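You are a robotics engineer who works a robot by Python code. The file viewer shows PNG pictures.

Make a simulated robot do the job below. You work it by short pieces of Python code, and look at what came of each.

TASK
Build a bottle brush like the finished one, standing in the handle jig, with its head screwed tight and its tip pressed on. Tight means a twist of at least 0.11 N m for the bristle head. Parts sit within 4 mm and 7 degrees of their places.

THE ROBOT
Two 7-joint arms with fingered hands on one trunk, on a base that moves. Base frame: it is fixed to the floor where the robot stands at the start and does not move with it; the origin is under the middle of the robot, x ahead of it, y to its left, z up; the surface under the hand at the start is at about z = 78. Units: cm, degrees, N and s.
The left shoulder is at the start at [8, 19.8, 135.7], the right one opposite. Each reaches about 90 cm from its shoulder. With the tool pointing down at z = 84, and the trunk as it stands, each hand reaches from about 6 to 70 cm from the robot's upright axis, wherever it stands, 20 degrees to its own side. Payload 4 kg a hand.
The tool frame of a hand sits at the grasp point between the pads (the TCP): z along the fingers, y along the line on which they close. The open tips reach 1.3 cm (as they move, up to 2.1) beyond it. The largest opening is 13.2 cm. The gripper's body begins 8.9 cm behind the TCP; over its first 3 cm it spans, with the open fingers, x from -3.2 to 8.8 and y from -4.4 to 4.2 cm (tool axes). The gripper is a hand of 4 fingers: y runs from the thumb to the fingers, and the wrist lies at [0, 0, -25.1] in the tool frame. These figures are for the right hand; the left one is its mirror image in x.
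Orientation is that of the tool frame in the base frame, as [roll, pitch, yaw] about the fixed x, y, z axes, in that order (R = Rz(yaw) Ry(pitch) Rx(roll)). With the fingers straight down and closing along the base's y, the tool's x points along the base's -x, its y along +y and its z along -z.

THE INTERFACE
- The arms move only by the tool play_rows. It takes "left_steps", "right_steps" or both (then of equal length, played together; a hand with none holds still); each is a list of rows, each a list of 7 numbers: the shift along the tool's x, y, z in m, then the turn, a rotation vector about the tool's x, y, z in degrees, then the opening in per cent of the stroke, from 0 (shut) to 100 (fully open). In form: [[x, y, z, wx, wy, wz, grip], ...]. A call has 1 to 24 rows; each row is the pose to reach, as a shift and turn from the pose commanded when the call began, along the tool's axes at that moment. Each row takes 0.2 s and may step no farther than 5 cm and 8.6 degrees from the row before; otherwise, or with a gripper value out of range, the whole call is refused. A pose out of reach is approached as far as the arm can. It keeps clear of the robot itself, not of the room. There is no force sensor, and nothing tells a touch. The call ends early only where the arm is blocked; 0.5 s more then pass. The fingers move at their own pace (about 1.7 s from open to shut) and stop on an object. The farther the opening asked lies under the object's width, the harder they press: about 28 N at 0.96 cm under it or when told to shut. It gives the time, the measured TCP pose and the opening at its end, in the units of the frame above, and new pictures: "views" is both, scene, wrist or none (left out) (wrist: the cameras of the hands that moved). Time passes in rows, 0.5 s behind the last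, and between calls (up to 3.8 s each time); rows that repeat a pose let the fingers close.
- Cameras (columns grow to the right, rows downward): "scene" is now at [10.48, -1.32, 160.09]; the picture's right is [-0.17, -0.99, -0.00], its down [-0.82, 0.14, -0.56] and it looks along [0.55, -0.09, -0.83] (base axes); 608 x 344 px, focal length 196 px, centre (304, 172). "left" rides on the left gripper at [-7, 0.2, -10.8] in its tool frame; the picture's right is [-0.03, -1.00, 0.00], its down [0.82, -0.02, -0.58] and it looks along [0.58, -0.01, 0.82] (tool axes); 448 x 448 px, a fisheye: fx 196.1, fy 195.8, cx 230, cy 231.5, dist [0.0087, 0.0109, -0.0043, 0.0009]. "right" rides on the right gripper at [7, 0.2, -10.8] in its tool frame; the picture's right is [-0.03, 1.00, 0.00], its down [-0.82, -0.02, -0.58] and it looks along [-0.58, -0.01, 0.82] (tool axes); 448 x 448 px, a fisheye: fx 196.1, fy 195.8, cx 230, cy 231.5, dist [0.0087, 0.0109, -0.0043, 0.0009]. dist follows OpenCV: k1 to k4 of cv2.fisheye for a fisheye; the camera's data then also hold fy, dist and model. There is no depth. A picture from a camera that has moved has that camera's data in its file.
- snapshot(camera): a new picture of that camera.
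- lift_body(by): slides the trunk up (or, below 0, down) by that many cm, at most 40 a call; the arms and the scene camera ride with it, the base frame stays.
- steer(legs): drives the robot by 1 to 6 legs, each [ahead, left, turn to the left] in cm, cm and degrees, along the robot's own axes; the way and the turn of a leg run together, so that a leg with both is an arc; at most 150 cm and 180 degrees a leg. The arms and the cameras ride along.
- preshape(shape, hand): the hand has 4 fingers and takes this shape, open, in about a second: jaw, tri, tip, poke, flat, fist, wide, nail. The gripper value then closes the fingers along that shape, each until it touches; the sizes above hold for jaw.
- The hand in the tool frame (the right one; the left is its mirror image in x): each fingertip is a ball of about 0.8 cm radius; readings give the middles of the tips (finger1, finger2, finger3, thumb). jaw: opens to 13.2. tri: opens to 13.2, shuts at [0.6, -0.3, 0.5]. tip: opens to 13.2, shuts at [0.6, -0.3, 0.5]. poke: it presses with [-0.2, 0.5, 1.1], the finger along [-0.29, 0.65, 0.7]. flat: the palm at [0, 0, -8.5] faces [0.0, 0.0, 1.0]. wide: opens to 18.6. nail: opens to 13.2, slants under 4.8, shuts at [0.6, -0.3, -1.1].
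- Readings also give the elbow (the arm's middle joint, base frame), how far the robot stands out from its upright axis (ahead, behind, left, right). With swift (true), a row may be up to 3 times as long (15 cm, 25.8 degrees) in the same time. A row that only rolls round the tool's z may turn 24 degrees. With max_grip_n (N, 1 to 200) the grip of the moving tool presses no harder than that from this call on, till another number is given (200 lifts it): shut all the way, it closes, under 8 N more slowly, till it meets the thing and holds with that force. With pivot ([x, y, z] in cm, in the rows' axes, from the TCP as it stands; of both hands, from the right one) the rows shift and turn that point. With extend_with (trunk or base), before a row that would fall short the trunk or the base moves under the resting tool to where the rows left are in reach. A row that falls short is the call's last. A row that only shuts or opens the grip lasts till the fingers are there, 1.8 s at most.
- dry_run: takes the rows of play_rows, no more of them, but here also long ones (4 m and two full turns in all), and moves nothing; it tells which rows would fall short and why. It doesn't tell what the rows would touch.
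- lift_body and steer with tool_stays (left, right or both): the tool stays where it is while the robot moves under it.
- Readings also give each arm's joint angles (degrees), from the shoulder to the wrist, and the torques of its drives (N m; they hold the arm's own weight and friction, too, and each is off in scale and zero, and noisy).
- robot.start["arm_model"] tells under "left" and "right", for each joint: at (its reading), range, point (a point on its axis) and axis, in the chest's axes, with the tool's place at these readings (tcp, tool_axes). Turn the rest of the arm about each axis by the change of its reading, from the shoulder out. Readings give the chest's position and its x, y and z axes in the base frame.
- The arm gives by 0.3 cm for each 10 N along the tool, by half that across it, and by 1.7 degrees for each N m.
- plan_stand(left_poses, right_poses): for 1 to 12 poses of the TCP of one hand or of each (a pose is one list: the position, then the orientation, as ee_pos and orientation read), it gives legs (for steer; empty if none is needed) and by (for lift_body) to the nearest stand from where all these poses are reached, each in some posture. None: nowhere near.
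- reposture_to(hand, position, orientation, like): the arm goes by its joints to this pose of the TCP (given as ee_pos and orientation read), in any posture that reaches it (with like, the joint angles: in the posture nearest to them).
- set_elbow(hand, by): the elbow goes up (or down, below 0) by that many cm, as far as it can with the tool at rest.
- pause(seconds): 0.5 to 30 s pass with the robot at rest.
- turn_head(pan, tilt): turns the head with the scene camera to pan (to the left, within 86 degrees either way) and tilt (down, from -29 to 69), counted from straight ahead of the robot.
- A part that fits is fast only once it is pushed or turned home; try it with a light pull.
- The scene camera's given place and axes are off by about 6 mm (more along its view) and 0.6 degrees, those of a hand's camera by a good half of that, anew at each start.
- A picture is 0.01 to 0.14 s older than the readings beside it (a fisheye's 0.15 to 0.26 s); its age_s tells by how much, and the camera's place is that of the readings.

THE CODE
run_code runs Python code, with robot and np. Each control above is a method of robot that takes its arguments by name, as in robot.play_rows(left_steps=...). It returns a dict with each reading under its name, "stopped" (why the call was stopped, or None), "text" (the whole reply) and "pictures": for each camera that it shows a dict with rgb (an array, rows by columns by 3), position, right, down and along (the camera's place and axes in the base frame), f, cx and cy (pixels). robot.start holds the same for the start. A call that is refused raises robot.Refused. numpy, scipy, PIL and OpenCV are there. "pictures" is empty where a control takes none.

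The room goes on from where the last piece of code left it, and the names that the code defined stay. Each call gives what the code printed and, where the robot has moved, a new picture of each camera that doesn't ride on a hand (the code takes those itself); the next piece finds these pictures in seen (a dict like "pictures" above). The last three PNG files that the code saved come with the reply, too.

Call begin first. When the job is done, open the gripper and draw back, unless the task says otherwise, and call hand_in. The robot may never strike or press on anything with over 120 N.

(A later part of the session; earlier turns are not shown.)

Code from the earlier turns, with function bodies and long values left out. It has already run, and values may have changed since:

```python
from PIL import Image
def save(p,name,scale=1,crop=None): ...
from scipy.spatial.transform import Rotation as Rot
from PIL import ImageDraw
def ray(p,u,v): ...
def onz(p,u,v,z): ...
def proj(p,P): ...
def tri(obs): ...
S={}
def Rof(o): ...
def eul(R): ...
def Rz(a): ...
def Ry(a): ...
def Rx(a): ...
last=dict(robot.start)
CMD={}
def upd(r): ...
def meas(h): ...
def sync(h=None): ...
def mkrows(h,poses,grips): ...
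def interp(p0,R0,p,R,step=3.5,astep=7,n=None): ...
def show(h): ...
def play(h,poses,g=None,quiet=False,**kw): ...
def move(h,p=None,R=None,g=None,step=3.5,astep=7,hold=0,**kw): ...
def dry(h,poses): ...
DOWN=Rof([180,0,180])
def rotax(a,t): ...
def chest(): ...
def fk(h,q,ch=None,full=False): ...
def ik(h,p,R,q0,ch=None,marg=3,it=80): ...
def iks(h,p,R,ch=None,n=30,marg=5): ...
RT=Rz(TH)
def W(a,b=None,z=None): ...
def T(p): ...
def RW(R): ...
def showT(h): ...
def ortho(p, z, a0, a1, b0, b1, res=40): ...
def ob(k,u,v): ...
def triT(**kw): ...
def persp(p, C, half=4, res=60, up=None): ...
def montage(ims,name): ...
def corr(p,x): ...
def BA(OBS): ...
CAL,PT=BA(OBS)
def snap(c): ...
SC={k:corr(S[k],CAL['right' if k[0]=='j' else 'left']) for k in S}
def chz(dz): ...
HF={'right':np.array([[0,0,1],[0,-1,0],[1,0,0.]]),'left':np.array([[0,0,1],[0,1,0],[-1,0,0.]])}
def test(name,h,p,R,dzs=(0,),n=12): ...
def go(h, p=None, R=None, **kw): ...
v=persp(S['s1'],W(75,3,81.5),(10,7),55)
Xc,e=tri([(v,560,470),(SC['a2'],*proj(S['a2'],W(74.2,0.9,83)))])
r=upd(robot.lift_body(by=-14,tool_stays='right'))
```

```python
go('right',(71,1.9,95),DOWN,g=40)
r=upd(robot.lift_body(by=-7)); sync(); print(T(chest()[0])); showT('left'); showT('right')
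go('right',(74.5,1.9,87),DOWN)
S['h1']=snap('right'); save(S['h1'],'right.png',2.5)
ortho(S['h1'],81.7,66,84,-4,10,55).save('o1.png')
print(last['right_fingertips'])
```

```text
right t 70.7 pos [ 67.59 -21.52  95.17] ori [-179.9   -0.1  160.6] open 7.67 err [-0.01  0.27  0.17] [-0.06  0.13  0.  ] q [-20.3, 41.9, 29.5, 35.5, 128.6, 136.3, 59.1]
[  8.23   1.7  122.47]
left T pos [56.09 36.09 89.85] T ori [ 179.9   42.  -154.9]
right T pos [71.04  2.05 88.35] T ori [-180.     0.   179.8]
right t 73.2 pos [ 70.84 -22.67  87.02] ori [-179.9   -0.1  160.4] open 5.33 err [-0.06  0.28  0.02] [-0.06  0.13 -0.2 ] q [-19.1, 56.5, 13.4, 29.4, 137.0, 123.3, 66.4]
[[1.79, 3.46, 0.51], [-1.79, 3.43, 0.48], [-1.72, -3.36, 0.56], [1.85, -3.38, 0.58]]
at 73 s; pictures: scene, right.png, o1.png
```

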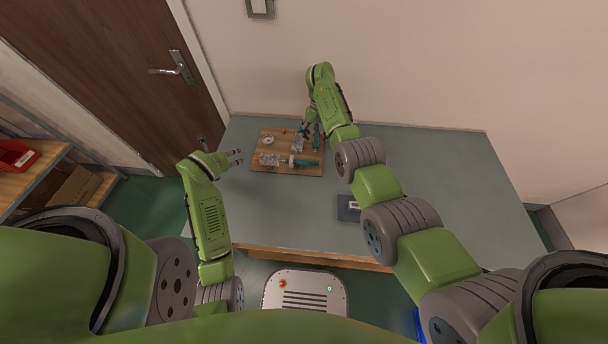

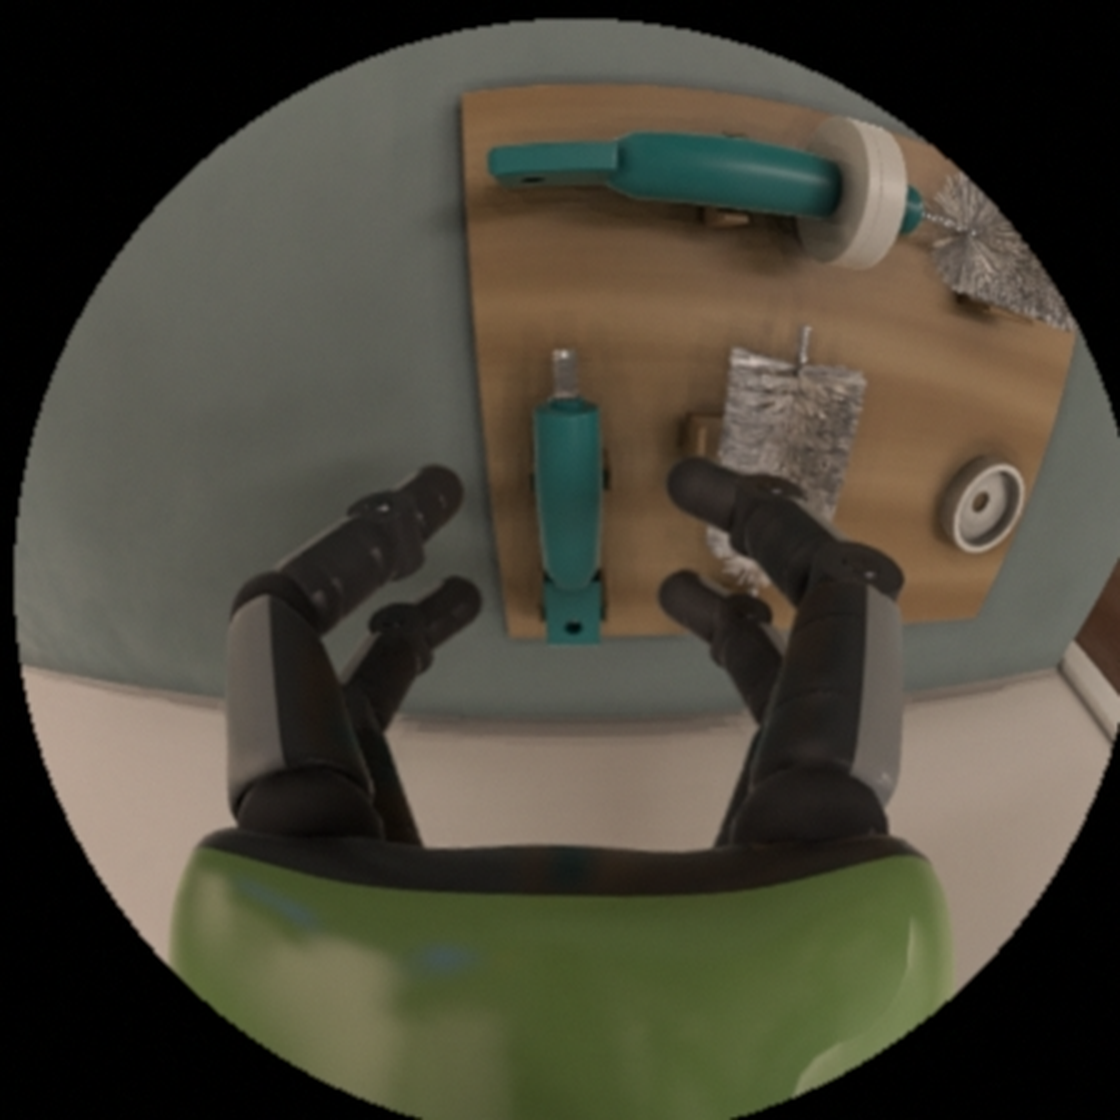

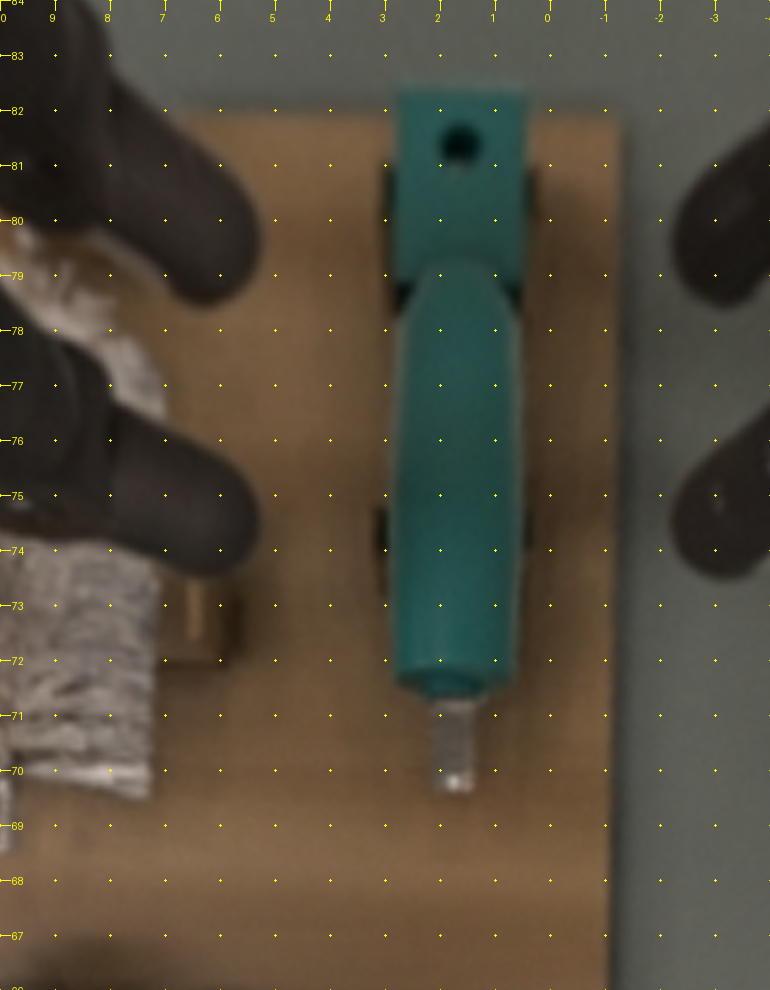

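```python
def tipsW(h):
    p,R=meas(h); return p+np.array(last[h+'_fingertips'])@R.T
def circ(d,v,C,r,col='yellow'):
    c=proj(v,C); L=np.linalg.norm(C-v['position']); rr=v['f']*r/L
    d.ellipse([c[0]-rr,c[1]-rr,c[0]+rr,c[1]+rr],outline=col)
def tipcheck(h,p,name):
    ims=[]
    for C in tipsW(h):
        v=persp(p,C,1.6,90,up=-np.array(p['down'])); im=Image.fromarray(np.clip(v['rgb']*1.6,0,255).astype(np.uint8)); circ(ImageDraw.Draw(im),v,C,0.8); ims.append(im)
    montage(ims,name)
tipcheck('right',S['h1'],'m1.png')
pl=snap('left'); tipcheck('left',pl,'m2.png')
print(T(S['h1']['position']),T(meas('right')[0]))
```

```text
[67.11  2.24 97.89] [74.35  2.15 87.02]
at 73 s; pictures: m1.png, m2.png
```

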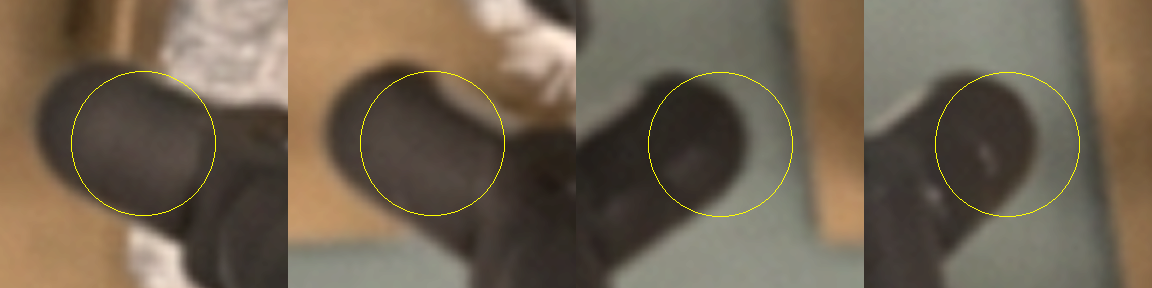

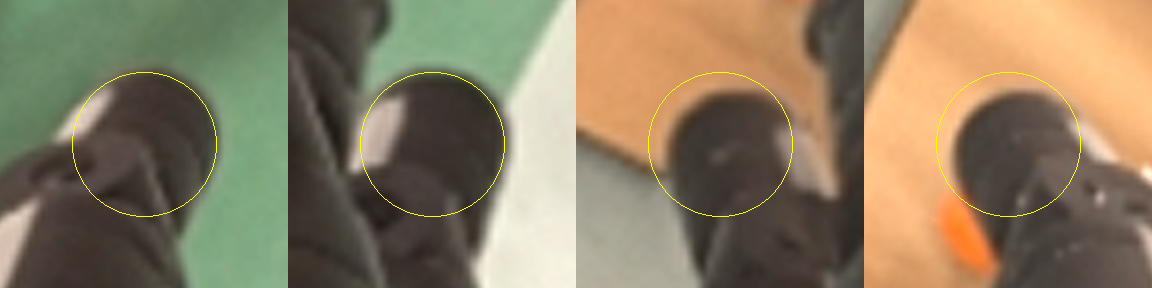

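```python
r=robot.snapshot(camera='right'); print(r.keys()); print(r['text'])
print(T(r['pictures']['right']['position']))
r=upd(robot.pause(seconds=1)); show('right'); showT('right')
p=snap('right'); print(T(p['position']))
tipcheck('right',p,'m1.png')
```

```text
dict_keys(['stopped', 'text', 'taken', 'pictures'])
taken
[67.41  2.03 97.7 ]
right t 74.2 pos [ 70.89 -22.66  86.98] ori [-180.     0.   160.4] open 5.33 err [-0.01  0.29 -0.02] [-0.   0.  -0.2] q [-19.1, 56.5, 13.4, 29.4, 137.1, 123.2, 66.5]
right T pos [74.39  2.17 86.98] T ori [-180.     0.   179.8]
[67.16  2.26 97.85]
at 74 s; pictures: scene, m1.png
```

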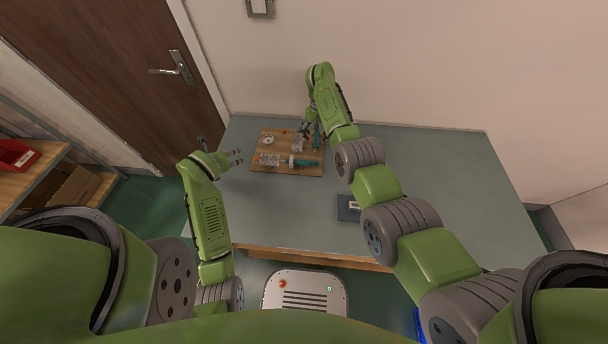

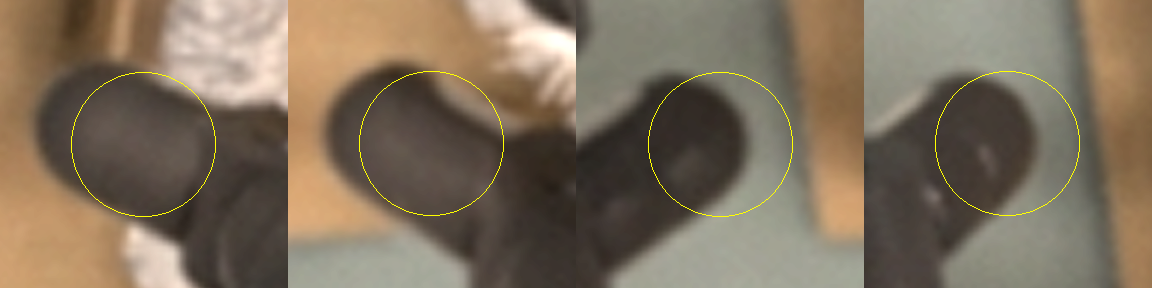

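```python
RD={'j1':([39.76,-28.31,88.2],[-180,-0.1,160.6]),'j2':([46.22,-30.68,86.08],[-180,-0.4,160.5]),'j3':([39.6,-28.31,87.9],[-179.9,0.3,-119.3]),'j4':([39.56,-28.34,87.98],[-179.9,-0.2,80.4]),
'a1':([66.34,-10.5,91.96],[180,34.7,160.5]),'a2':([68.91,-21.16,90.53],[180,34.7,160.4]),'a3':([74.73,-4.29,90.62],[180,34.7,160.4]),'a4':([60.94,-1.26,91.17],[180,34.7,160.5]),
'k1':([39.29,-28.5,88.14],[179.9,29.6,120.5]),'k2':([39.33,-28.48,87.92],[179.9,-0.2,160.3]),'k3':([39.39,-28.21,87.99],[-179.7,-0.3,70.6]),'k4':([39.36,-28.4,87.99],[179.7,0.1,-109.3]),'k5':([39.34,-28.29,88.1],[-179.6,0,-29.4]),'k6':([44.09,-25.02,86.63],[-179.9,0.1,-29.6])}
def camtool(p,P,R):
    return R.T@(np.array(p['position'])-P), R.T@np.array([p['right'],p['down'],p['along']]).T
for k,(P,o) in RD.items():
    t,C=camtool(S[k],np.array(P),Rof(o)); print(k,t,Rot.from_matrix(C).as_rotvec(degrees=True))
for h in ['right','left']:
    p=robot.snapshot(camera=h)['pictures'][h]
    t,C=camtool(p,*meas(h)); print(h,t,Rot.from_matrix(C).as_rotvec(degrees=True))
    P,R=fk(h,last[h+'_joint angles']); print(' fk',P-meas(h)[0], 'cmd',CMD[h][0]-meas(h)[0])
```

```text
j1 [  6.96   0.17 -10.78] [-27.4  -28.05  88.37]
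j2 [  7.     0.07 -10.75] [-27.46 -28.17  88.2 ]
j3 [  7.02   0.14 -10.88] [-27.36 -27.98  88.33]
j4 [  6.91   0.33 -10.78] [-27.29 -28.02  88.25]
a1 [ -6.98   0.05 -10.76] [-27.42  27.91 -88.2 ]
a2 [ -6.92   0.14 -10.79] [-27.43  27.9  -88.27]
a3 [ -6.9    0.17 -10.73] [-27.33  28.   -88.26]
a4 [ -6.87   0.04 -10.73] [-27.31  27.92 -88.19]
k1 [ -6.84   0.09 -10.71] [-27.4   28.07 -88.18]
k2 [ -6.85   0.09 -10.66] [-27.31  27.86 -88.4 ]
k3 [ -7.07   0.29 -10.74] [-27.42  27.94 -88.23]
k4 [ -6.98   0.26 -10.81] [-27.21  28.12 -88.29]
k5 [ -7.13   0.26 -10.59] [-27.49  27.96 -88.36]
k6 [ -7.05   0.32 -10.69] [-27.33  28.06 -88.36]
right [  6.93  -0.15 -10.68] [-27.23 -28.12  88.18]
 fk [ 0.01 -0.1  -0.01] cmd [ 0.01 -0.29  0.02]
left [ -6.86   0.33 -10.89] [-27.43  28.   -88.3 ]
 fk [-0.08  0.2   0.11] cmd [-0.04  0.07  0.15]
at 74 s; pictures: none, as the robot has not moved
```

```python
NOM={'right':(np.array([6.98,0.18,-10.8]),Rot.from_rotvec([-27.36,-28.05,88.28],degrees=True).as_matrix()),'left':(np.array([-6.96,0.18,-10.75]),Rot.from_rotvec([-27.37,27.97,-88.27],degrees=True).as_matrix())}
def camT(h):
    t,C=NOM[h]; x=CAL[h]; return t+C@x[:3], C@Rot.from_rotvec(x[3:6],degrees=True).as_matrix()
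def toolfrom(p,h):
    t,C=camT(h); R=np.array([p['right'],p['down'],p['along']]).T@C.T
    return np.array(p['position'])-R@t,R
def intool(p,h):
    t,C=camT(h); q=dict(p); q['position']=t; q['right'],q['down'],q['along']=C.T; return q
P,R=toolfrom(S['h1'],'right'); print(T(P),eul(RT.T@R))
go('right',(74.35,1.8,85.5),Rz(-0.4)@DOWN,g=27,hold=3)
go('right',(74.35,1.8,82.15),Rz(-0.4)@DOWN,step=1)
S['h2']=snap('right'); P,R=toolfrom(S['h2'],'right'); print(T(P),eul(RT.T@R))
save(S['h2'],'right.png',4,(100,80,360,330))
```

```text
[74.38  1.8  86.89] [-179.82   -0.08  179.85]
right t 76.0 pos [ 70.74 -22.83  85.42] ori [-180.     0.   160.4] open 3.68 err [ 0.01  0.17 -0.08] [-0.   0.   0.2] q [-19.1, 55.9, 11.9, 30.1, 138.4, 121.0, 67.7]
right t 77.3 pos [ 70.73 -22.87  82.  ] ori [-179.9   -0.1  160.4] open 3.68 err [ 0.    0.13 -0.15] [-0.06  0.13  0.2 ] q [-19.1, 57.8, 6.1, 29.0, 142.5, 113.6, 71.8]
[74.31  1.78 82.06] [-179.83    0.01  179.74]
at 77 s; pictures: scene, right.png
```

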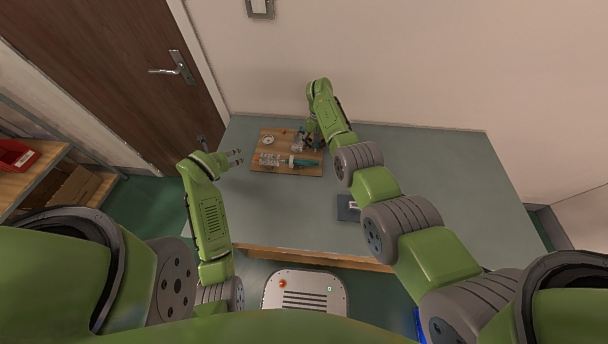

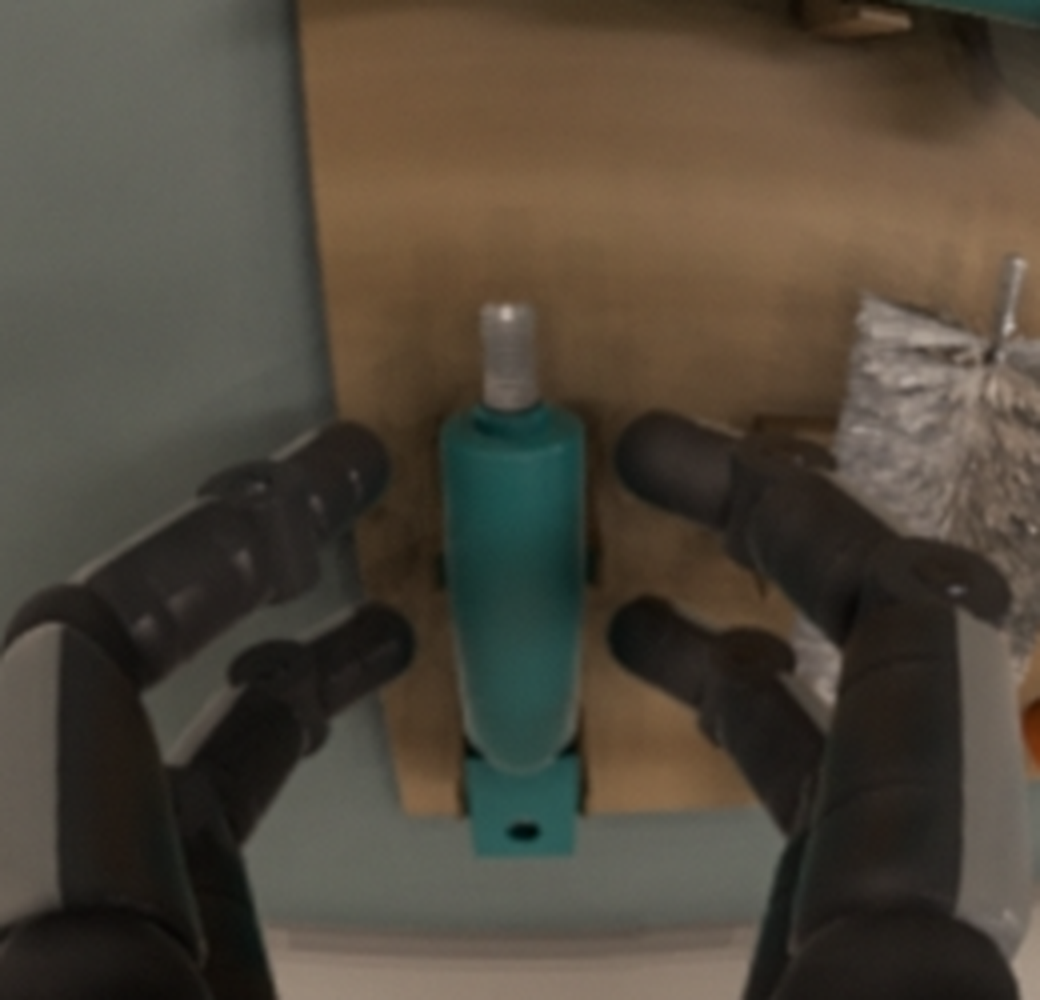

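```python
go('right',(74.4,1.94,82.15),Rz(-0.4)@DOWN)
move('right',g=0,hold=3,max_grip_n=20)
print(last['right_fingertips'])
S['h3']=snap('right'); save(S['h3'],'right.png',4,(100,80,360,330))
```

```text
right t 77.7 pos [ 70.71 -22.84  81.95] ori [-180.     0.   160.4] open 3.68 err [-0.11  0.04 -0.2 ] [-0.   0.   0.2] q [-19.2, 58.3, 5.7, 28.7, 142.7, 113.2, 72.1]
right t 79.3 pos [ 70.72 -22.74  82.15] ori [-180.     0.   160.4] open 1.77 err [-0.1   0.14  0.  ] [-0.   0.   0.2] q [-19.1, 57.8, 6.2, 29.1, 142.4, 113.7, 71.8]
[[1.83, 1.72, 0.53], [-1.86, 1.62, 0.42], [-1.82, -1.47, 0.39], [1.79, -1.45, 0.33]]
at 79 s; pictures: scene, right.png
```

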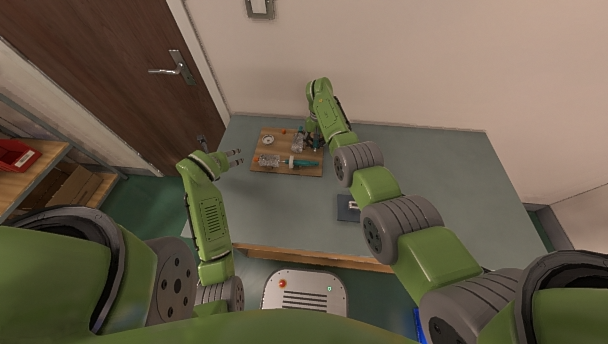

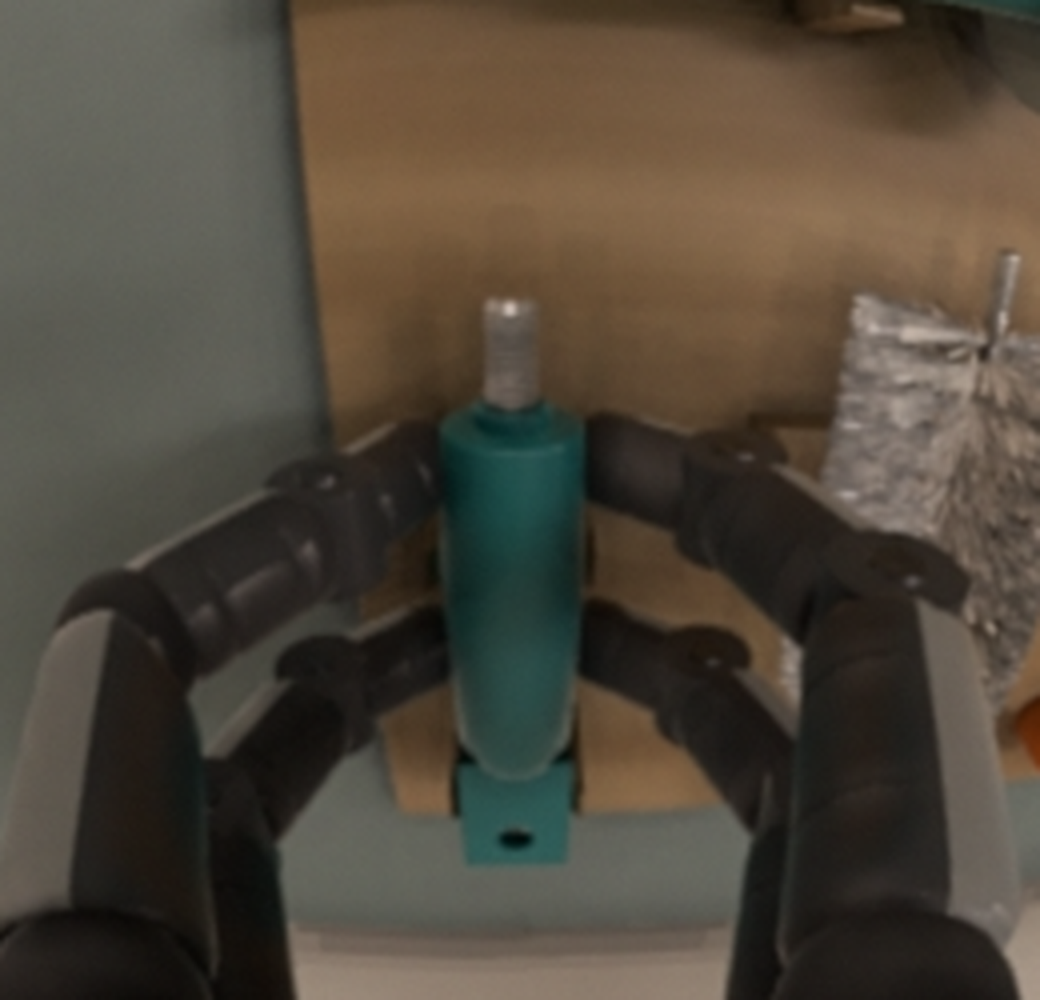

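```python
go('right',(74.4,1.94,84.5),step=0.6)
go('right',(74.4,1.94,89),step=1.5)
print(last['right_fingertips'])
S['h4']=snap('right'); save(S['h4'],'right.png',4,(100,80,360,330))
```

```text
right t 80.7 pos [ 70.66 -22.78  84.44] ori [-180.     0.1  160.4] open 1.77 err [-0.16  0.1  -0.06] [-0.03 -0.09  0.2 ] q [-19.1, 56.1, 10.4, 30.3, 139.5, 119.2, 68.8]
right t 81.7 pos [ 70.74 -22.87  88.82] ori [-180.     0.1  160.4] open 1.77 err [-0.08  0.01 -0.18] [-0.03 -0.09  0.2 ] q [-19.0, 55.4, 16.7, 30.2, 134.2, 127.9, 63.5]
[[1.83, 1.72, 0.53], [-1.86, 1.62, 0.42], [-1.82, -1.47, 0.39], [1.85, -1.32, 0.39]]
at 82 s; pictures: scene, right.png
```

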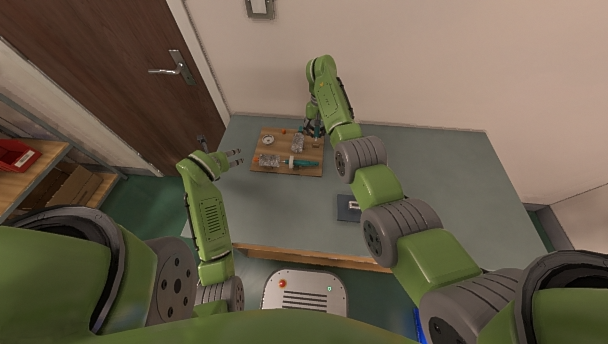

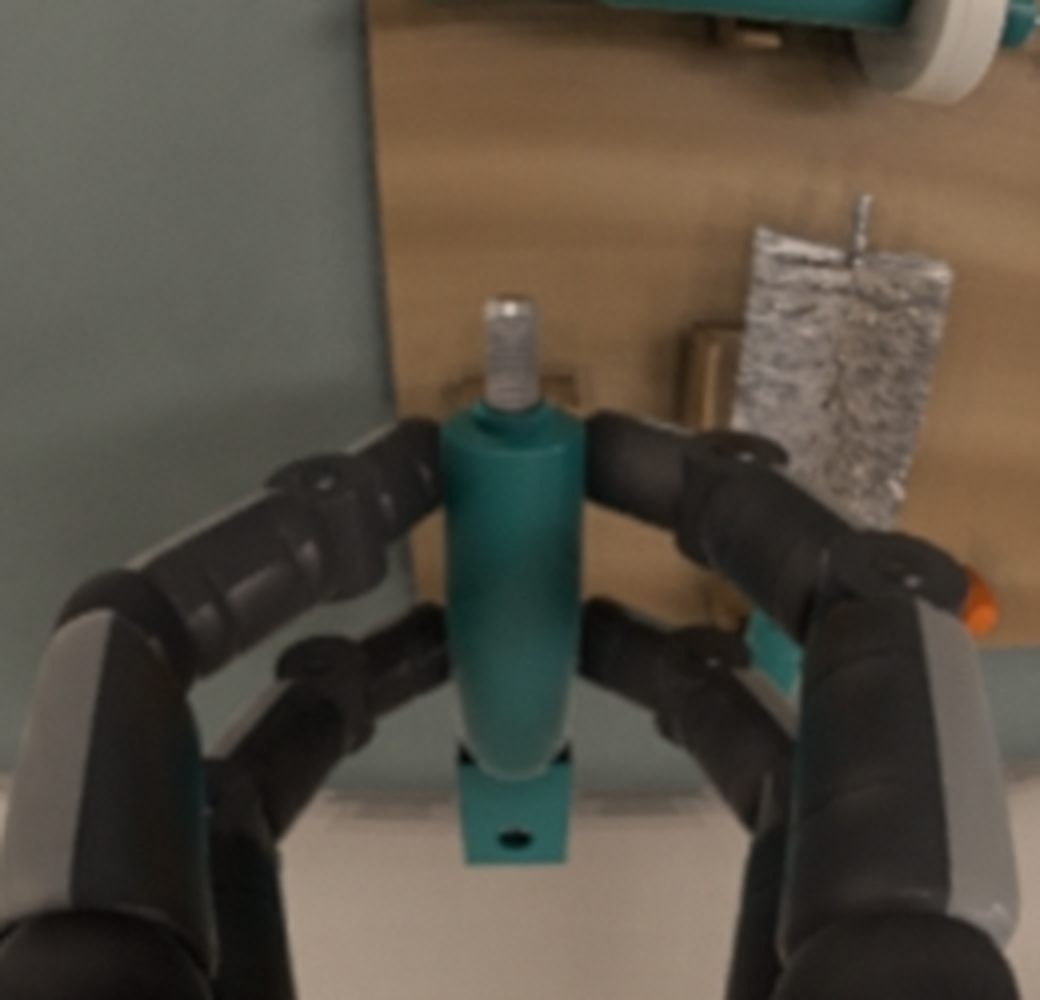

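```python
def lift(by):
    r=upd(robot.lift_body(by=by)); 
    if r['stopped']: print(r['stopped'])
    sync(); print('chest',T(chest()[0])); showT('left'); showT('right')
lift(11)
FLIP=Rz(180)@DOWN
print(Ry(-90)@FLIP)
path=[(W(62,-16,99),RW(Rz(45)@DOWN)),(W(60,-20,98),RW(Rz(135)@DOWN)),(W(58,-20,97),RW(Ry(-20)@FLIP)),(W(52,-18,97),RW(Rz(-25)@Ry(-55)@FLIP)),(W(48,-15,96),RW(Rz(-15)@Ry(-90)@FLIP)),(W(46.87,-13.65,93),RW(HF['right'])),(W(46.87,-13.65,86.5),RW(HF['right']))]
dry('right',path)
def simpath(h,path,q=None,ch=None):
    q=np.array(last[h+'_joint angles']) if q is None else q; p0,R0=CMD[h]
    for p,R in path:
        worst=0
        for pp,RR in interp(p0,R0,p,R):
            q,e=ik(h,pp,RR,q,ch,marg=1); worst=max(worst,e)
        P,RR,pts,axs=fk(h,q,ch,True)
        print(np.round(q),round(worst,2),'elbow',T(pts[2]).round(0),T(pts[3]).round(0),'wrist',T(pts[5]).round(0)); p0,R0=p,R
simpath('right',path)
```

```text
chest [  8.25   1.7  133.29]
left T pos [ 56.11  36.11 100.68] T ori [ 179.9   41.9 -155. ]
right T pos [74.3   1.74 99.88] T ori [-180.     0.   179.8]
[[ 0. -0.  1.]
 [-0. -1. -0.]
 [ 1. -0. -0.]]
right hand would fall short: row 3, 4, 6, 7 (row 3: joint 7 at its end (1 is at the shoulder); short by 0.3 cm and 25.0 degrees; another posture of the arm reaches the last pose; with extend_with the robot looks for a place from which the rows are in reach)
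right fingertips at the last pose, as now bent (base frame): [[39.6, -30.0, 88.3], [39.5, -29.9, 84.7], [40.6, -27.0, 84.7], [40.5, -27.1, 88.4]]
[ -3.  -2.  78.  38. 120. 148. -13.] 0.01 elbow [ 15. -18. 117.] [ 32. -17. 116.] wrist [ 62. -16. 124.]
[  3. -12.  94.  24. 130. 135. -98.] 0.01 elbow [ 13. -18. 117.] [ 30. -19. 118.] wrist [ 60. -20. 123.]
[   3.  -44.   93.   61.  145.  111. -129.] 0.02 elbow [  5. -17. 121.] [ 20. -18. 113.] wrist [ 49. -20. 121.]
[-27. -65.  66. 100. 113.  79. -55.] 0.02 elbow [  3. -25. 126.] [  6. -23. 109.] wrist [ 33.  -9. 111.]
[-51. -58.  38.  94.  61.  79.  -6.] 0.01 elbow [  7. -29. 124.] [  6. -31. 107.] wrist [24. -8. 96.]
[-38. -60.  31.  95.  50.  51.  22.] 0.02 elbow [  5. -27. 125.] [  1. -30. 108.] wrist [ 22. -14.  93.]
[-38. -50.  24.  84.  41.  56.  31.] 0.0 elbow [  6. -26. 122.] [  3. -28. 106.] wrist [ 22. -14.  87.]
at 84 s; pictures: scene
```

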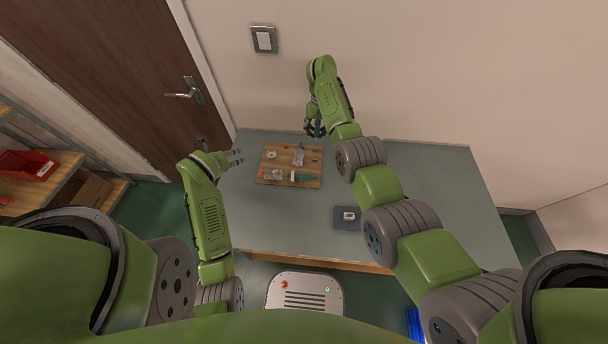

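```python
go('right',(62,-16,99),Rz(45)@DOWN)
go('right',(60,-20,98),Rz(135)@DOWN)
go('right',(58,-20,97),Ry(-20)@FLIP)
go('right',(53,-18,97),Rz(-22)@Ry(-55)@FLIP)
go('right',(50,-15,96),Rz(-12)@Ry(-90)@FLIP)
go('right',(46.87,-13.65,94),HF['right'])
print(T(last['right_elbow']))
S['h5']=snap('right'); save(S['h5'],'right.png',2.5)
```

```text
right t 85.6 pos [ 53.23 -35.41  99.01] ori [ 180.    -0.2 -154.5] open 1.77 err [0.06 0.28 0.01] [-0.09  0.18 -0.1 ] q [-3.0, -2.4, 77.4, 37.9, 119.6, 148.3, -12.3]
right t 89.1 pos [ 49.86 -38.57  98.05] ori [-179.9   -0.2  -64.7] open 1.77 err [-0.09  0.22  0.05] [-0.14 -0.18 -0.3 ] q [2.2, -11.6, 89.5, 31.8, 125.1, 141.3, -101.7]
right t 91.2 pos [ 47.88 -37.88  96.78] ori [-179.9  -19.8  -19.7] open 1.77 err [-0.18  0.25 -0.22] [ 0.16  0.16 -0.27] q [2.9, -38.5, 87.3, 68.2, 140.0, 120.1, -133.2]
right t 93.0 pos [ 43.95 -34.5   96.94] ori [179.9 -55.  -41.2] open 1.81 err [-0.06  0.08 -0.06] [-0.04  0.04  0.12] q [-24.3, -58.0, 57.9, 107.6, 117.4, 80.9, -65.4]
right t 94.5 pos [ 42.1  -30.44  95.95] ori [-150.3  -89.9  -61.3] open 1.81 err [-0.08  0.32 -0.05] [ 0.09  0.05 -0.2 ] q [-43.2, -52.3, 28.5, 104.7, 66.1, 65.6, -6.9]
right t 96.0 pos [ 39.52 -28.12  94.01] ori [ -34.8  -89.8 -164.9] open 1.81 err [-0.15  0.32  0.01] [ 0.05 -0.19 -0.3 ] q [-40.6, -56.9, 22.5, 107.3, 57.6, 51.1, 12.0]
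[  0.62 -31.34 106.41]
at 96 s; pictures: scene, right.png
```

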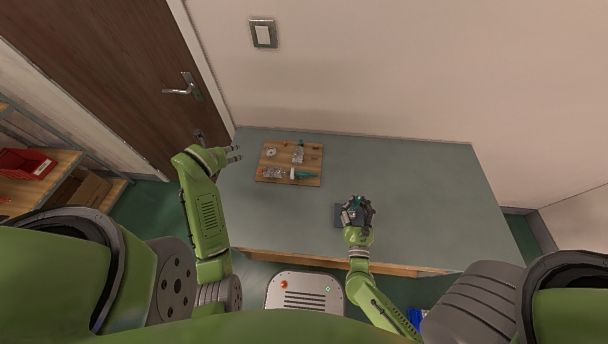

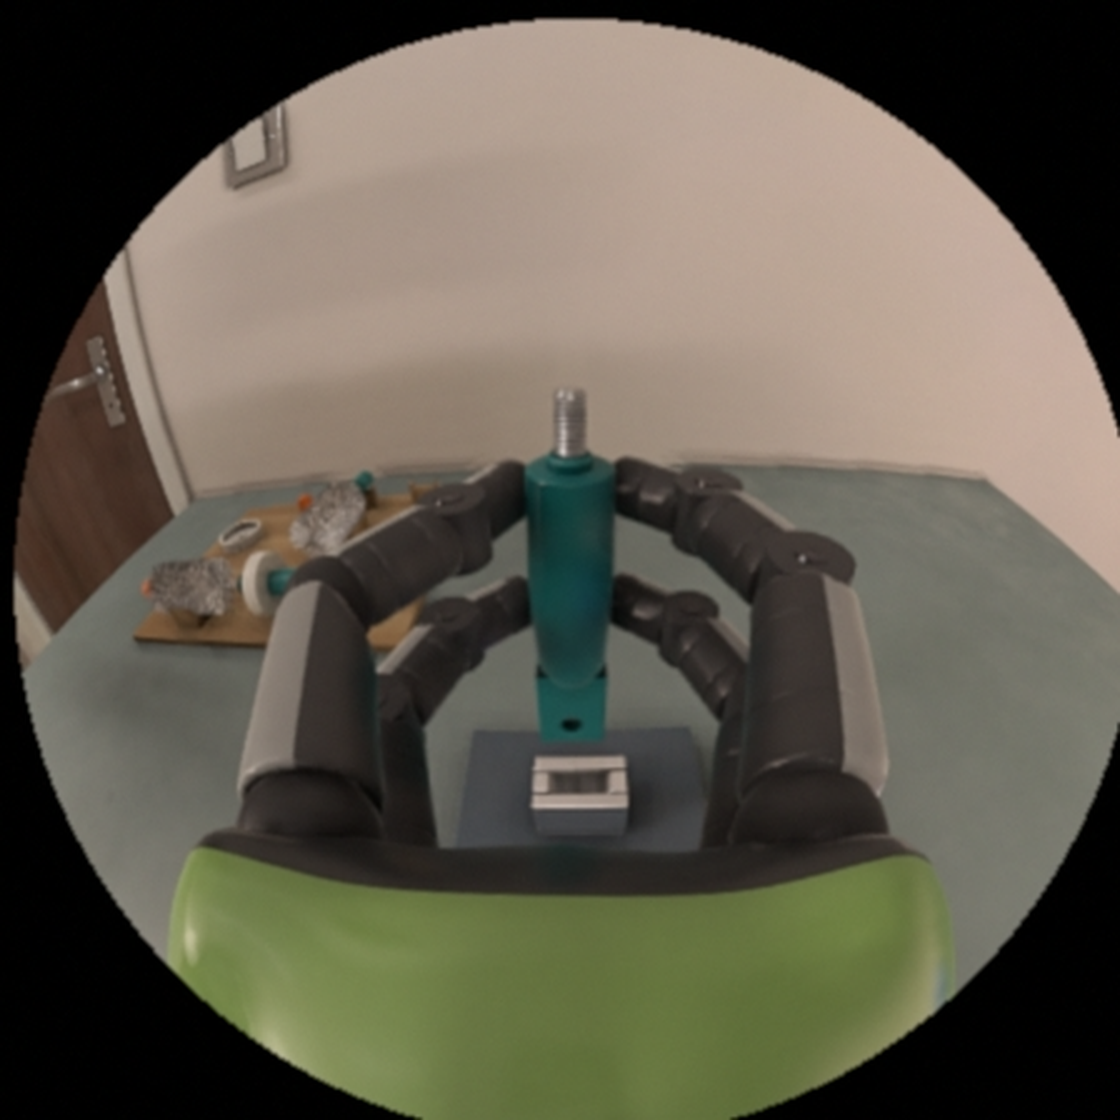

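```python
go('left',(56,25,96),Rz(30)@Ry(-15)@DOWN)
go('left',(52,12,90),Rz(90)@DOWN)
ROBS=Rx(-25)@Rz(90)@DOWN; print(ROBS)
go('left',(48,0,84),ROBS)
go('right',(46.87,-13.8,91),Rz(-0.6)@HF['right'])
S['o1']=snap('left'); S['h6']=snap('right')
save(S['o1'],'left.png',2)
J=W(46.87,-13.65,82.3)
v1=persp(S['o1'],J+[0,0,3],(4,7),65); v2=persp(S['h6'],J+[0,0,2],(4,7),65); montage([v1,v2],'m1.png')
```

```text
left t 98.0 pos [60.81  4.85 96.06] ori [ 179.9   15.1 -169.4] open 13.2 err [-0.31 -0.13  0.06] [ 0.11 -0.08  0.03] q [0.4, -31.0, 77.5, 73.9, 120.9, 136.3, -114.8]
left t 100.3 pos [52.98 -6.   90.11] ori [-179.9    0.2 -109.1] open 13.2 err [-0.05 -0.05  0.11] [ 0.16 -0.16  0.3 ] q [-14.7, -19.5, 60.0, 75.4, 113.1, 155.6, -51.8]
[[-0.   -1.   -0.  ]
 [-0.91  0.   -0.42]
 [ 0.42 -0.   -0.91]]
left t 101.4 pos [ 45.14 -15.85  84.07] ori [-179.8  -24.8 -109.7] open 13.2 err [-0.13  0.09  0.07] [ 0.13 -0.24 -0.22] q [-18.7, -19.0, 38.6, 88.4, 161.2, 122.6, -18.4]
right t 102.0 pos [ 39.62 -28.55  90.87] ori [ -43.5  -89.7 -156.8] open 1.82 err [-0.01  0.03 -0.13] [ 0.12 -0.28 -0.3 ] q [-39.8, -51.6, 16.9, 104.0, 53.5, 52.3, 16.7]
at 102 s; pictures: scene, left.png, m1.png
```

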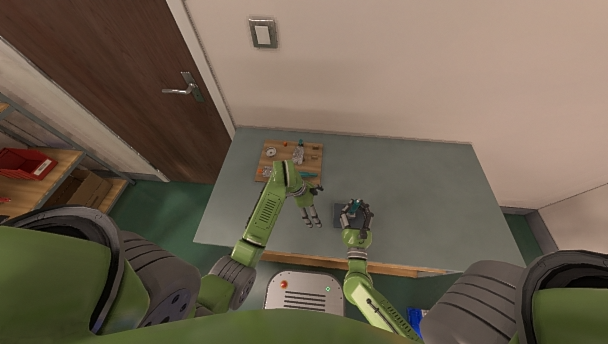

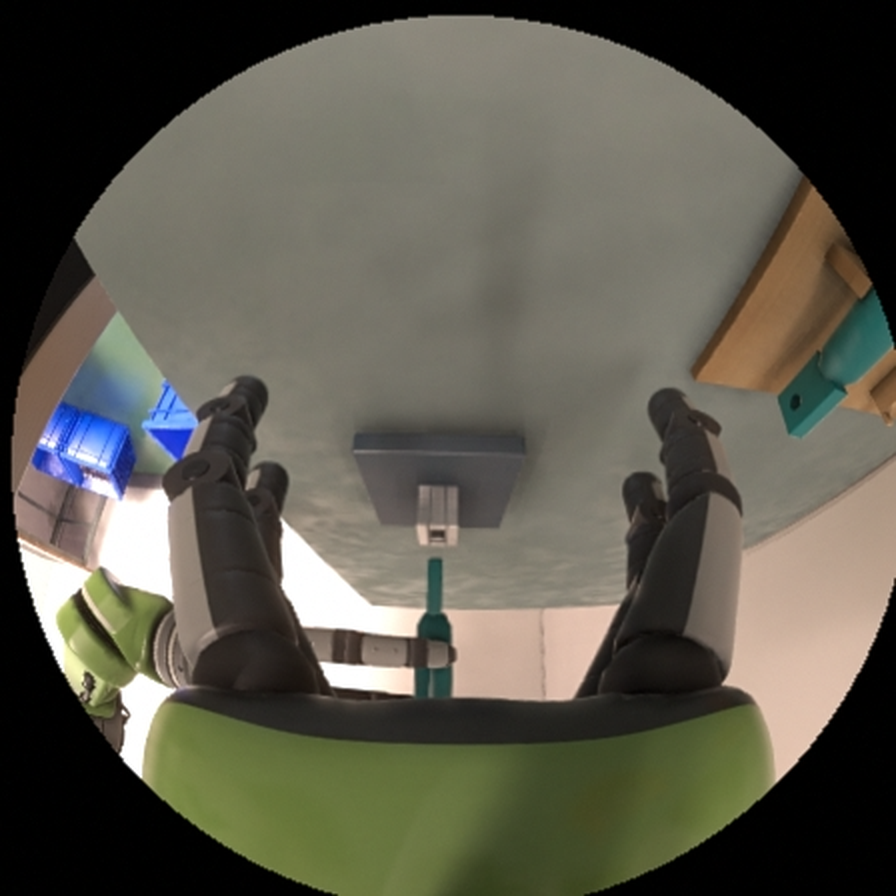

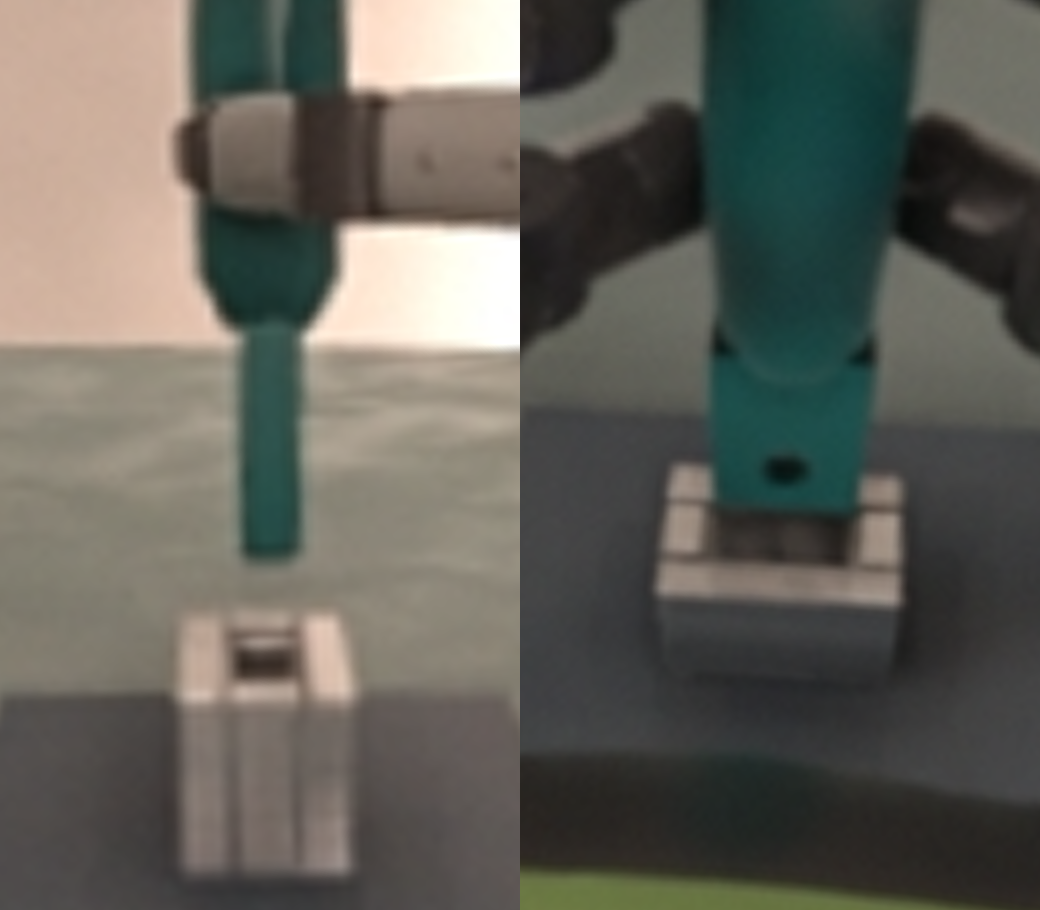

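```python
go('right',(46.94,-13.78,89.8),step=0.6)
def both(C,hl=(3,4),res=80,name='m1.png',upr=None):
    pl=snap('left'); pr=snap('right')
    v1=persp(pl,C,hl,res); v2=persp(pr,C,hl,res,up=upr); montage([v1,v2],name); return pl,pr,v1,v2
_=both(J+[0,0,0.5],(3.2,4),85)
```

```text
right t 103.2 pos [ 39.58 -28.53  89.7 ] ori [ -56.5  -89.9 -143.6] open 1.8 err [-0.12  0.06 -0.1 ] [ 0.06 -0.08 -0.1 ] q [-40.0, -49.8, 15.9, 101.6, 52.0, 53.2, 18.3]
at 103 s; pictures: scene, m1.png
```

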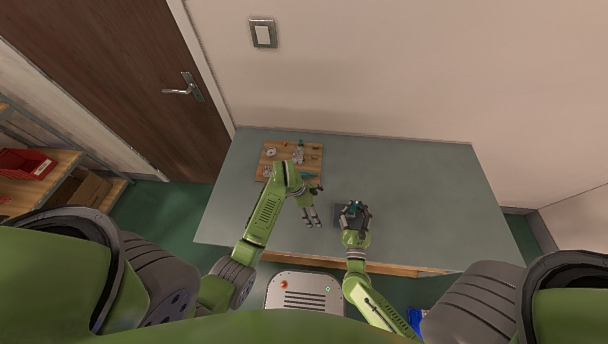

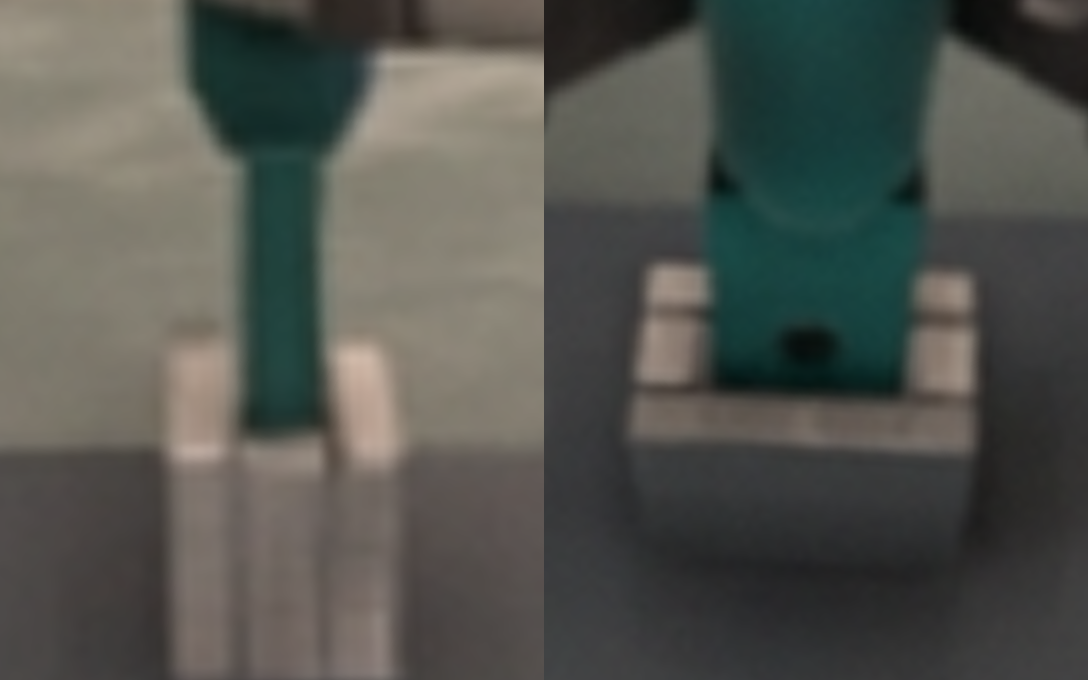

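```python
t0=np.array(last['right_joint torques']); print(t0)
go('right',(46.94,-13.77,88.3),step=0.3); print(last['right_joint torques'],last['right_fingertips'])
_=both(J+[0,0,1.5],(3.2,5),85)
```

```text
[ 0.03 -4.28  3.5   5.95 -0.72  0.3   0.03]
right t 105.1 pos [ 39.63 -28.38  88.27] ori [ -3.  -89.9 162.8] open 1.8 err [-0.07  0.2  -0.03] [-0.03 -0.1  -0.2 ] q [-40.6, -47.9, 14.7, 98.8, 50.2, 54.8, 19.9]
[0.09, -3.78, 3.56, 5.91, -0.91, 0.13, 0.12] [[1.8, 1.74, 0.43], [-1.86, 1.62, 0.42], [-1.82, -1.47, 0.39], [1.94, -1.35, 0.42]]
at 105 s; pictures: scene, m1.png
```

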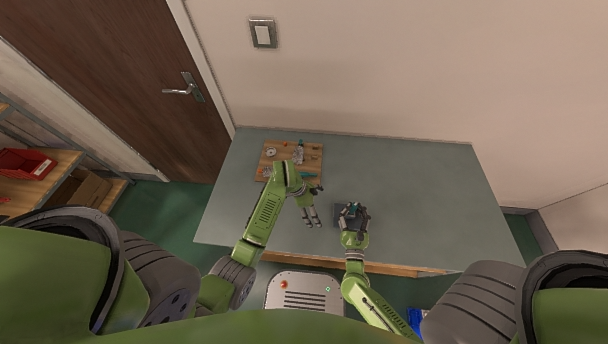

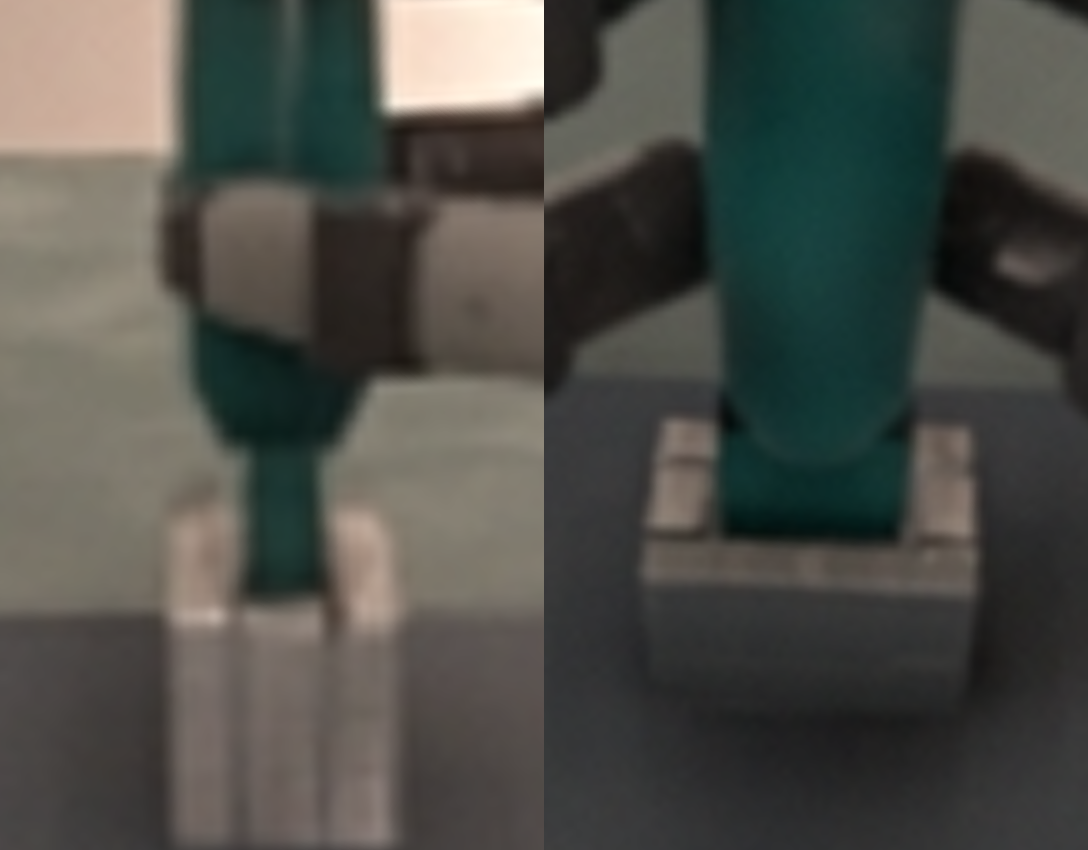

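```python
def wrench(h,tref):
    q=last[h+'_joint angles']; P,R,pts,axs=fk(h,q,full=True)
    Jv=np.cross(axs,(P-pts)/100); dt=np.array(last[h+'_joint torques'])-tref
    F=np.linalg.lstsq(Jv,dt,rcond=None)[0]; return T(F)   # force that the hand exerts, table axes
tref=np.array(last['right_joint torques'])
for z in [87.6,87.1,86.85,86.65,86.45,86.25]:
    go('right',(46.94,-13.77,z),step=0.3,quiet=True)
    Fz=wrench('right',tref); print(z,T(meas('right')[0]),Fz,last['right_joint torques'])
    if Fz[2]<-5: break
_=both(J+[0,0,1.5],(3.2,5),85)
```

```text
87.6 [ 46.92 -13.7   87.64] [ 1.5   0.02 -0.94] [0.08, -3.21, 3.08, 5.84, -0.9, 0.24, 0.09]
87.1 [ 46.84 -13.58  87.33] [-0.48  0.57 -9.05] [-0.42, -6.28, 0.26, 1.88, 0.89, -0.43, 0.17]
at 107 s; pictures: scene, m1.png
```

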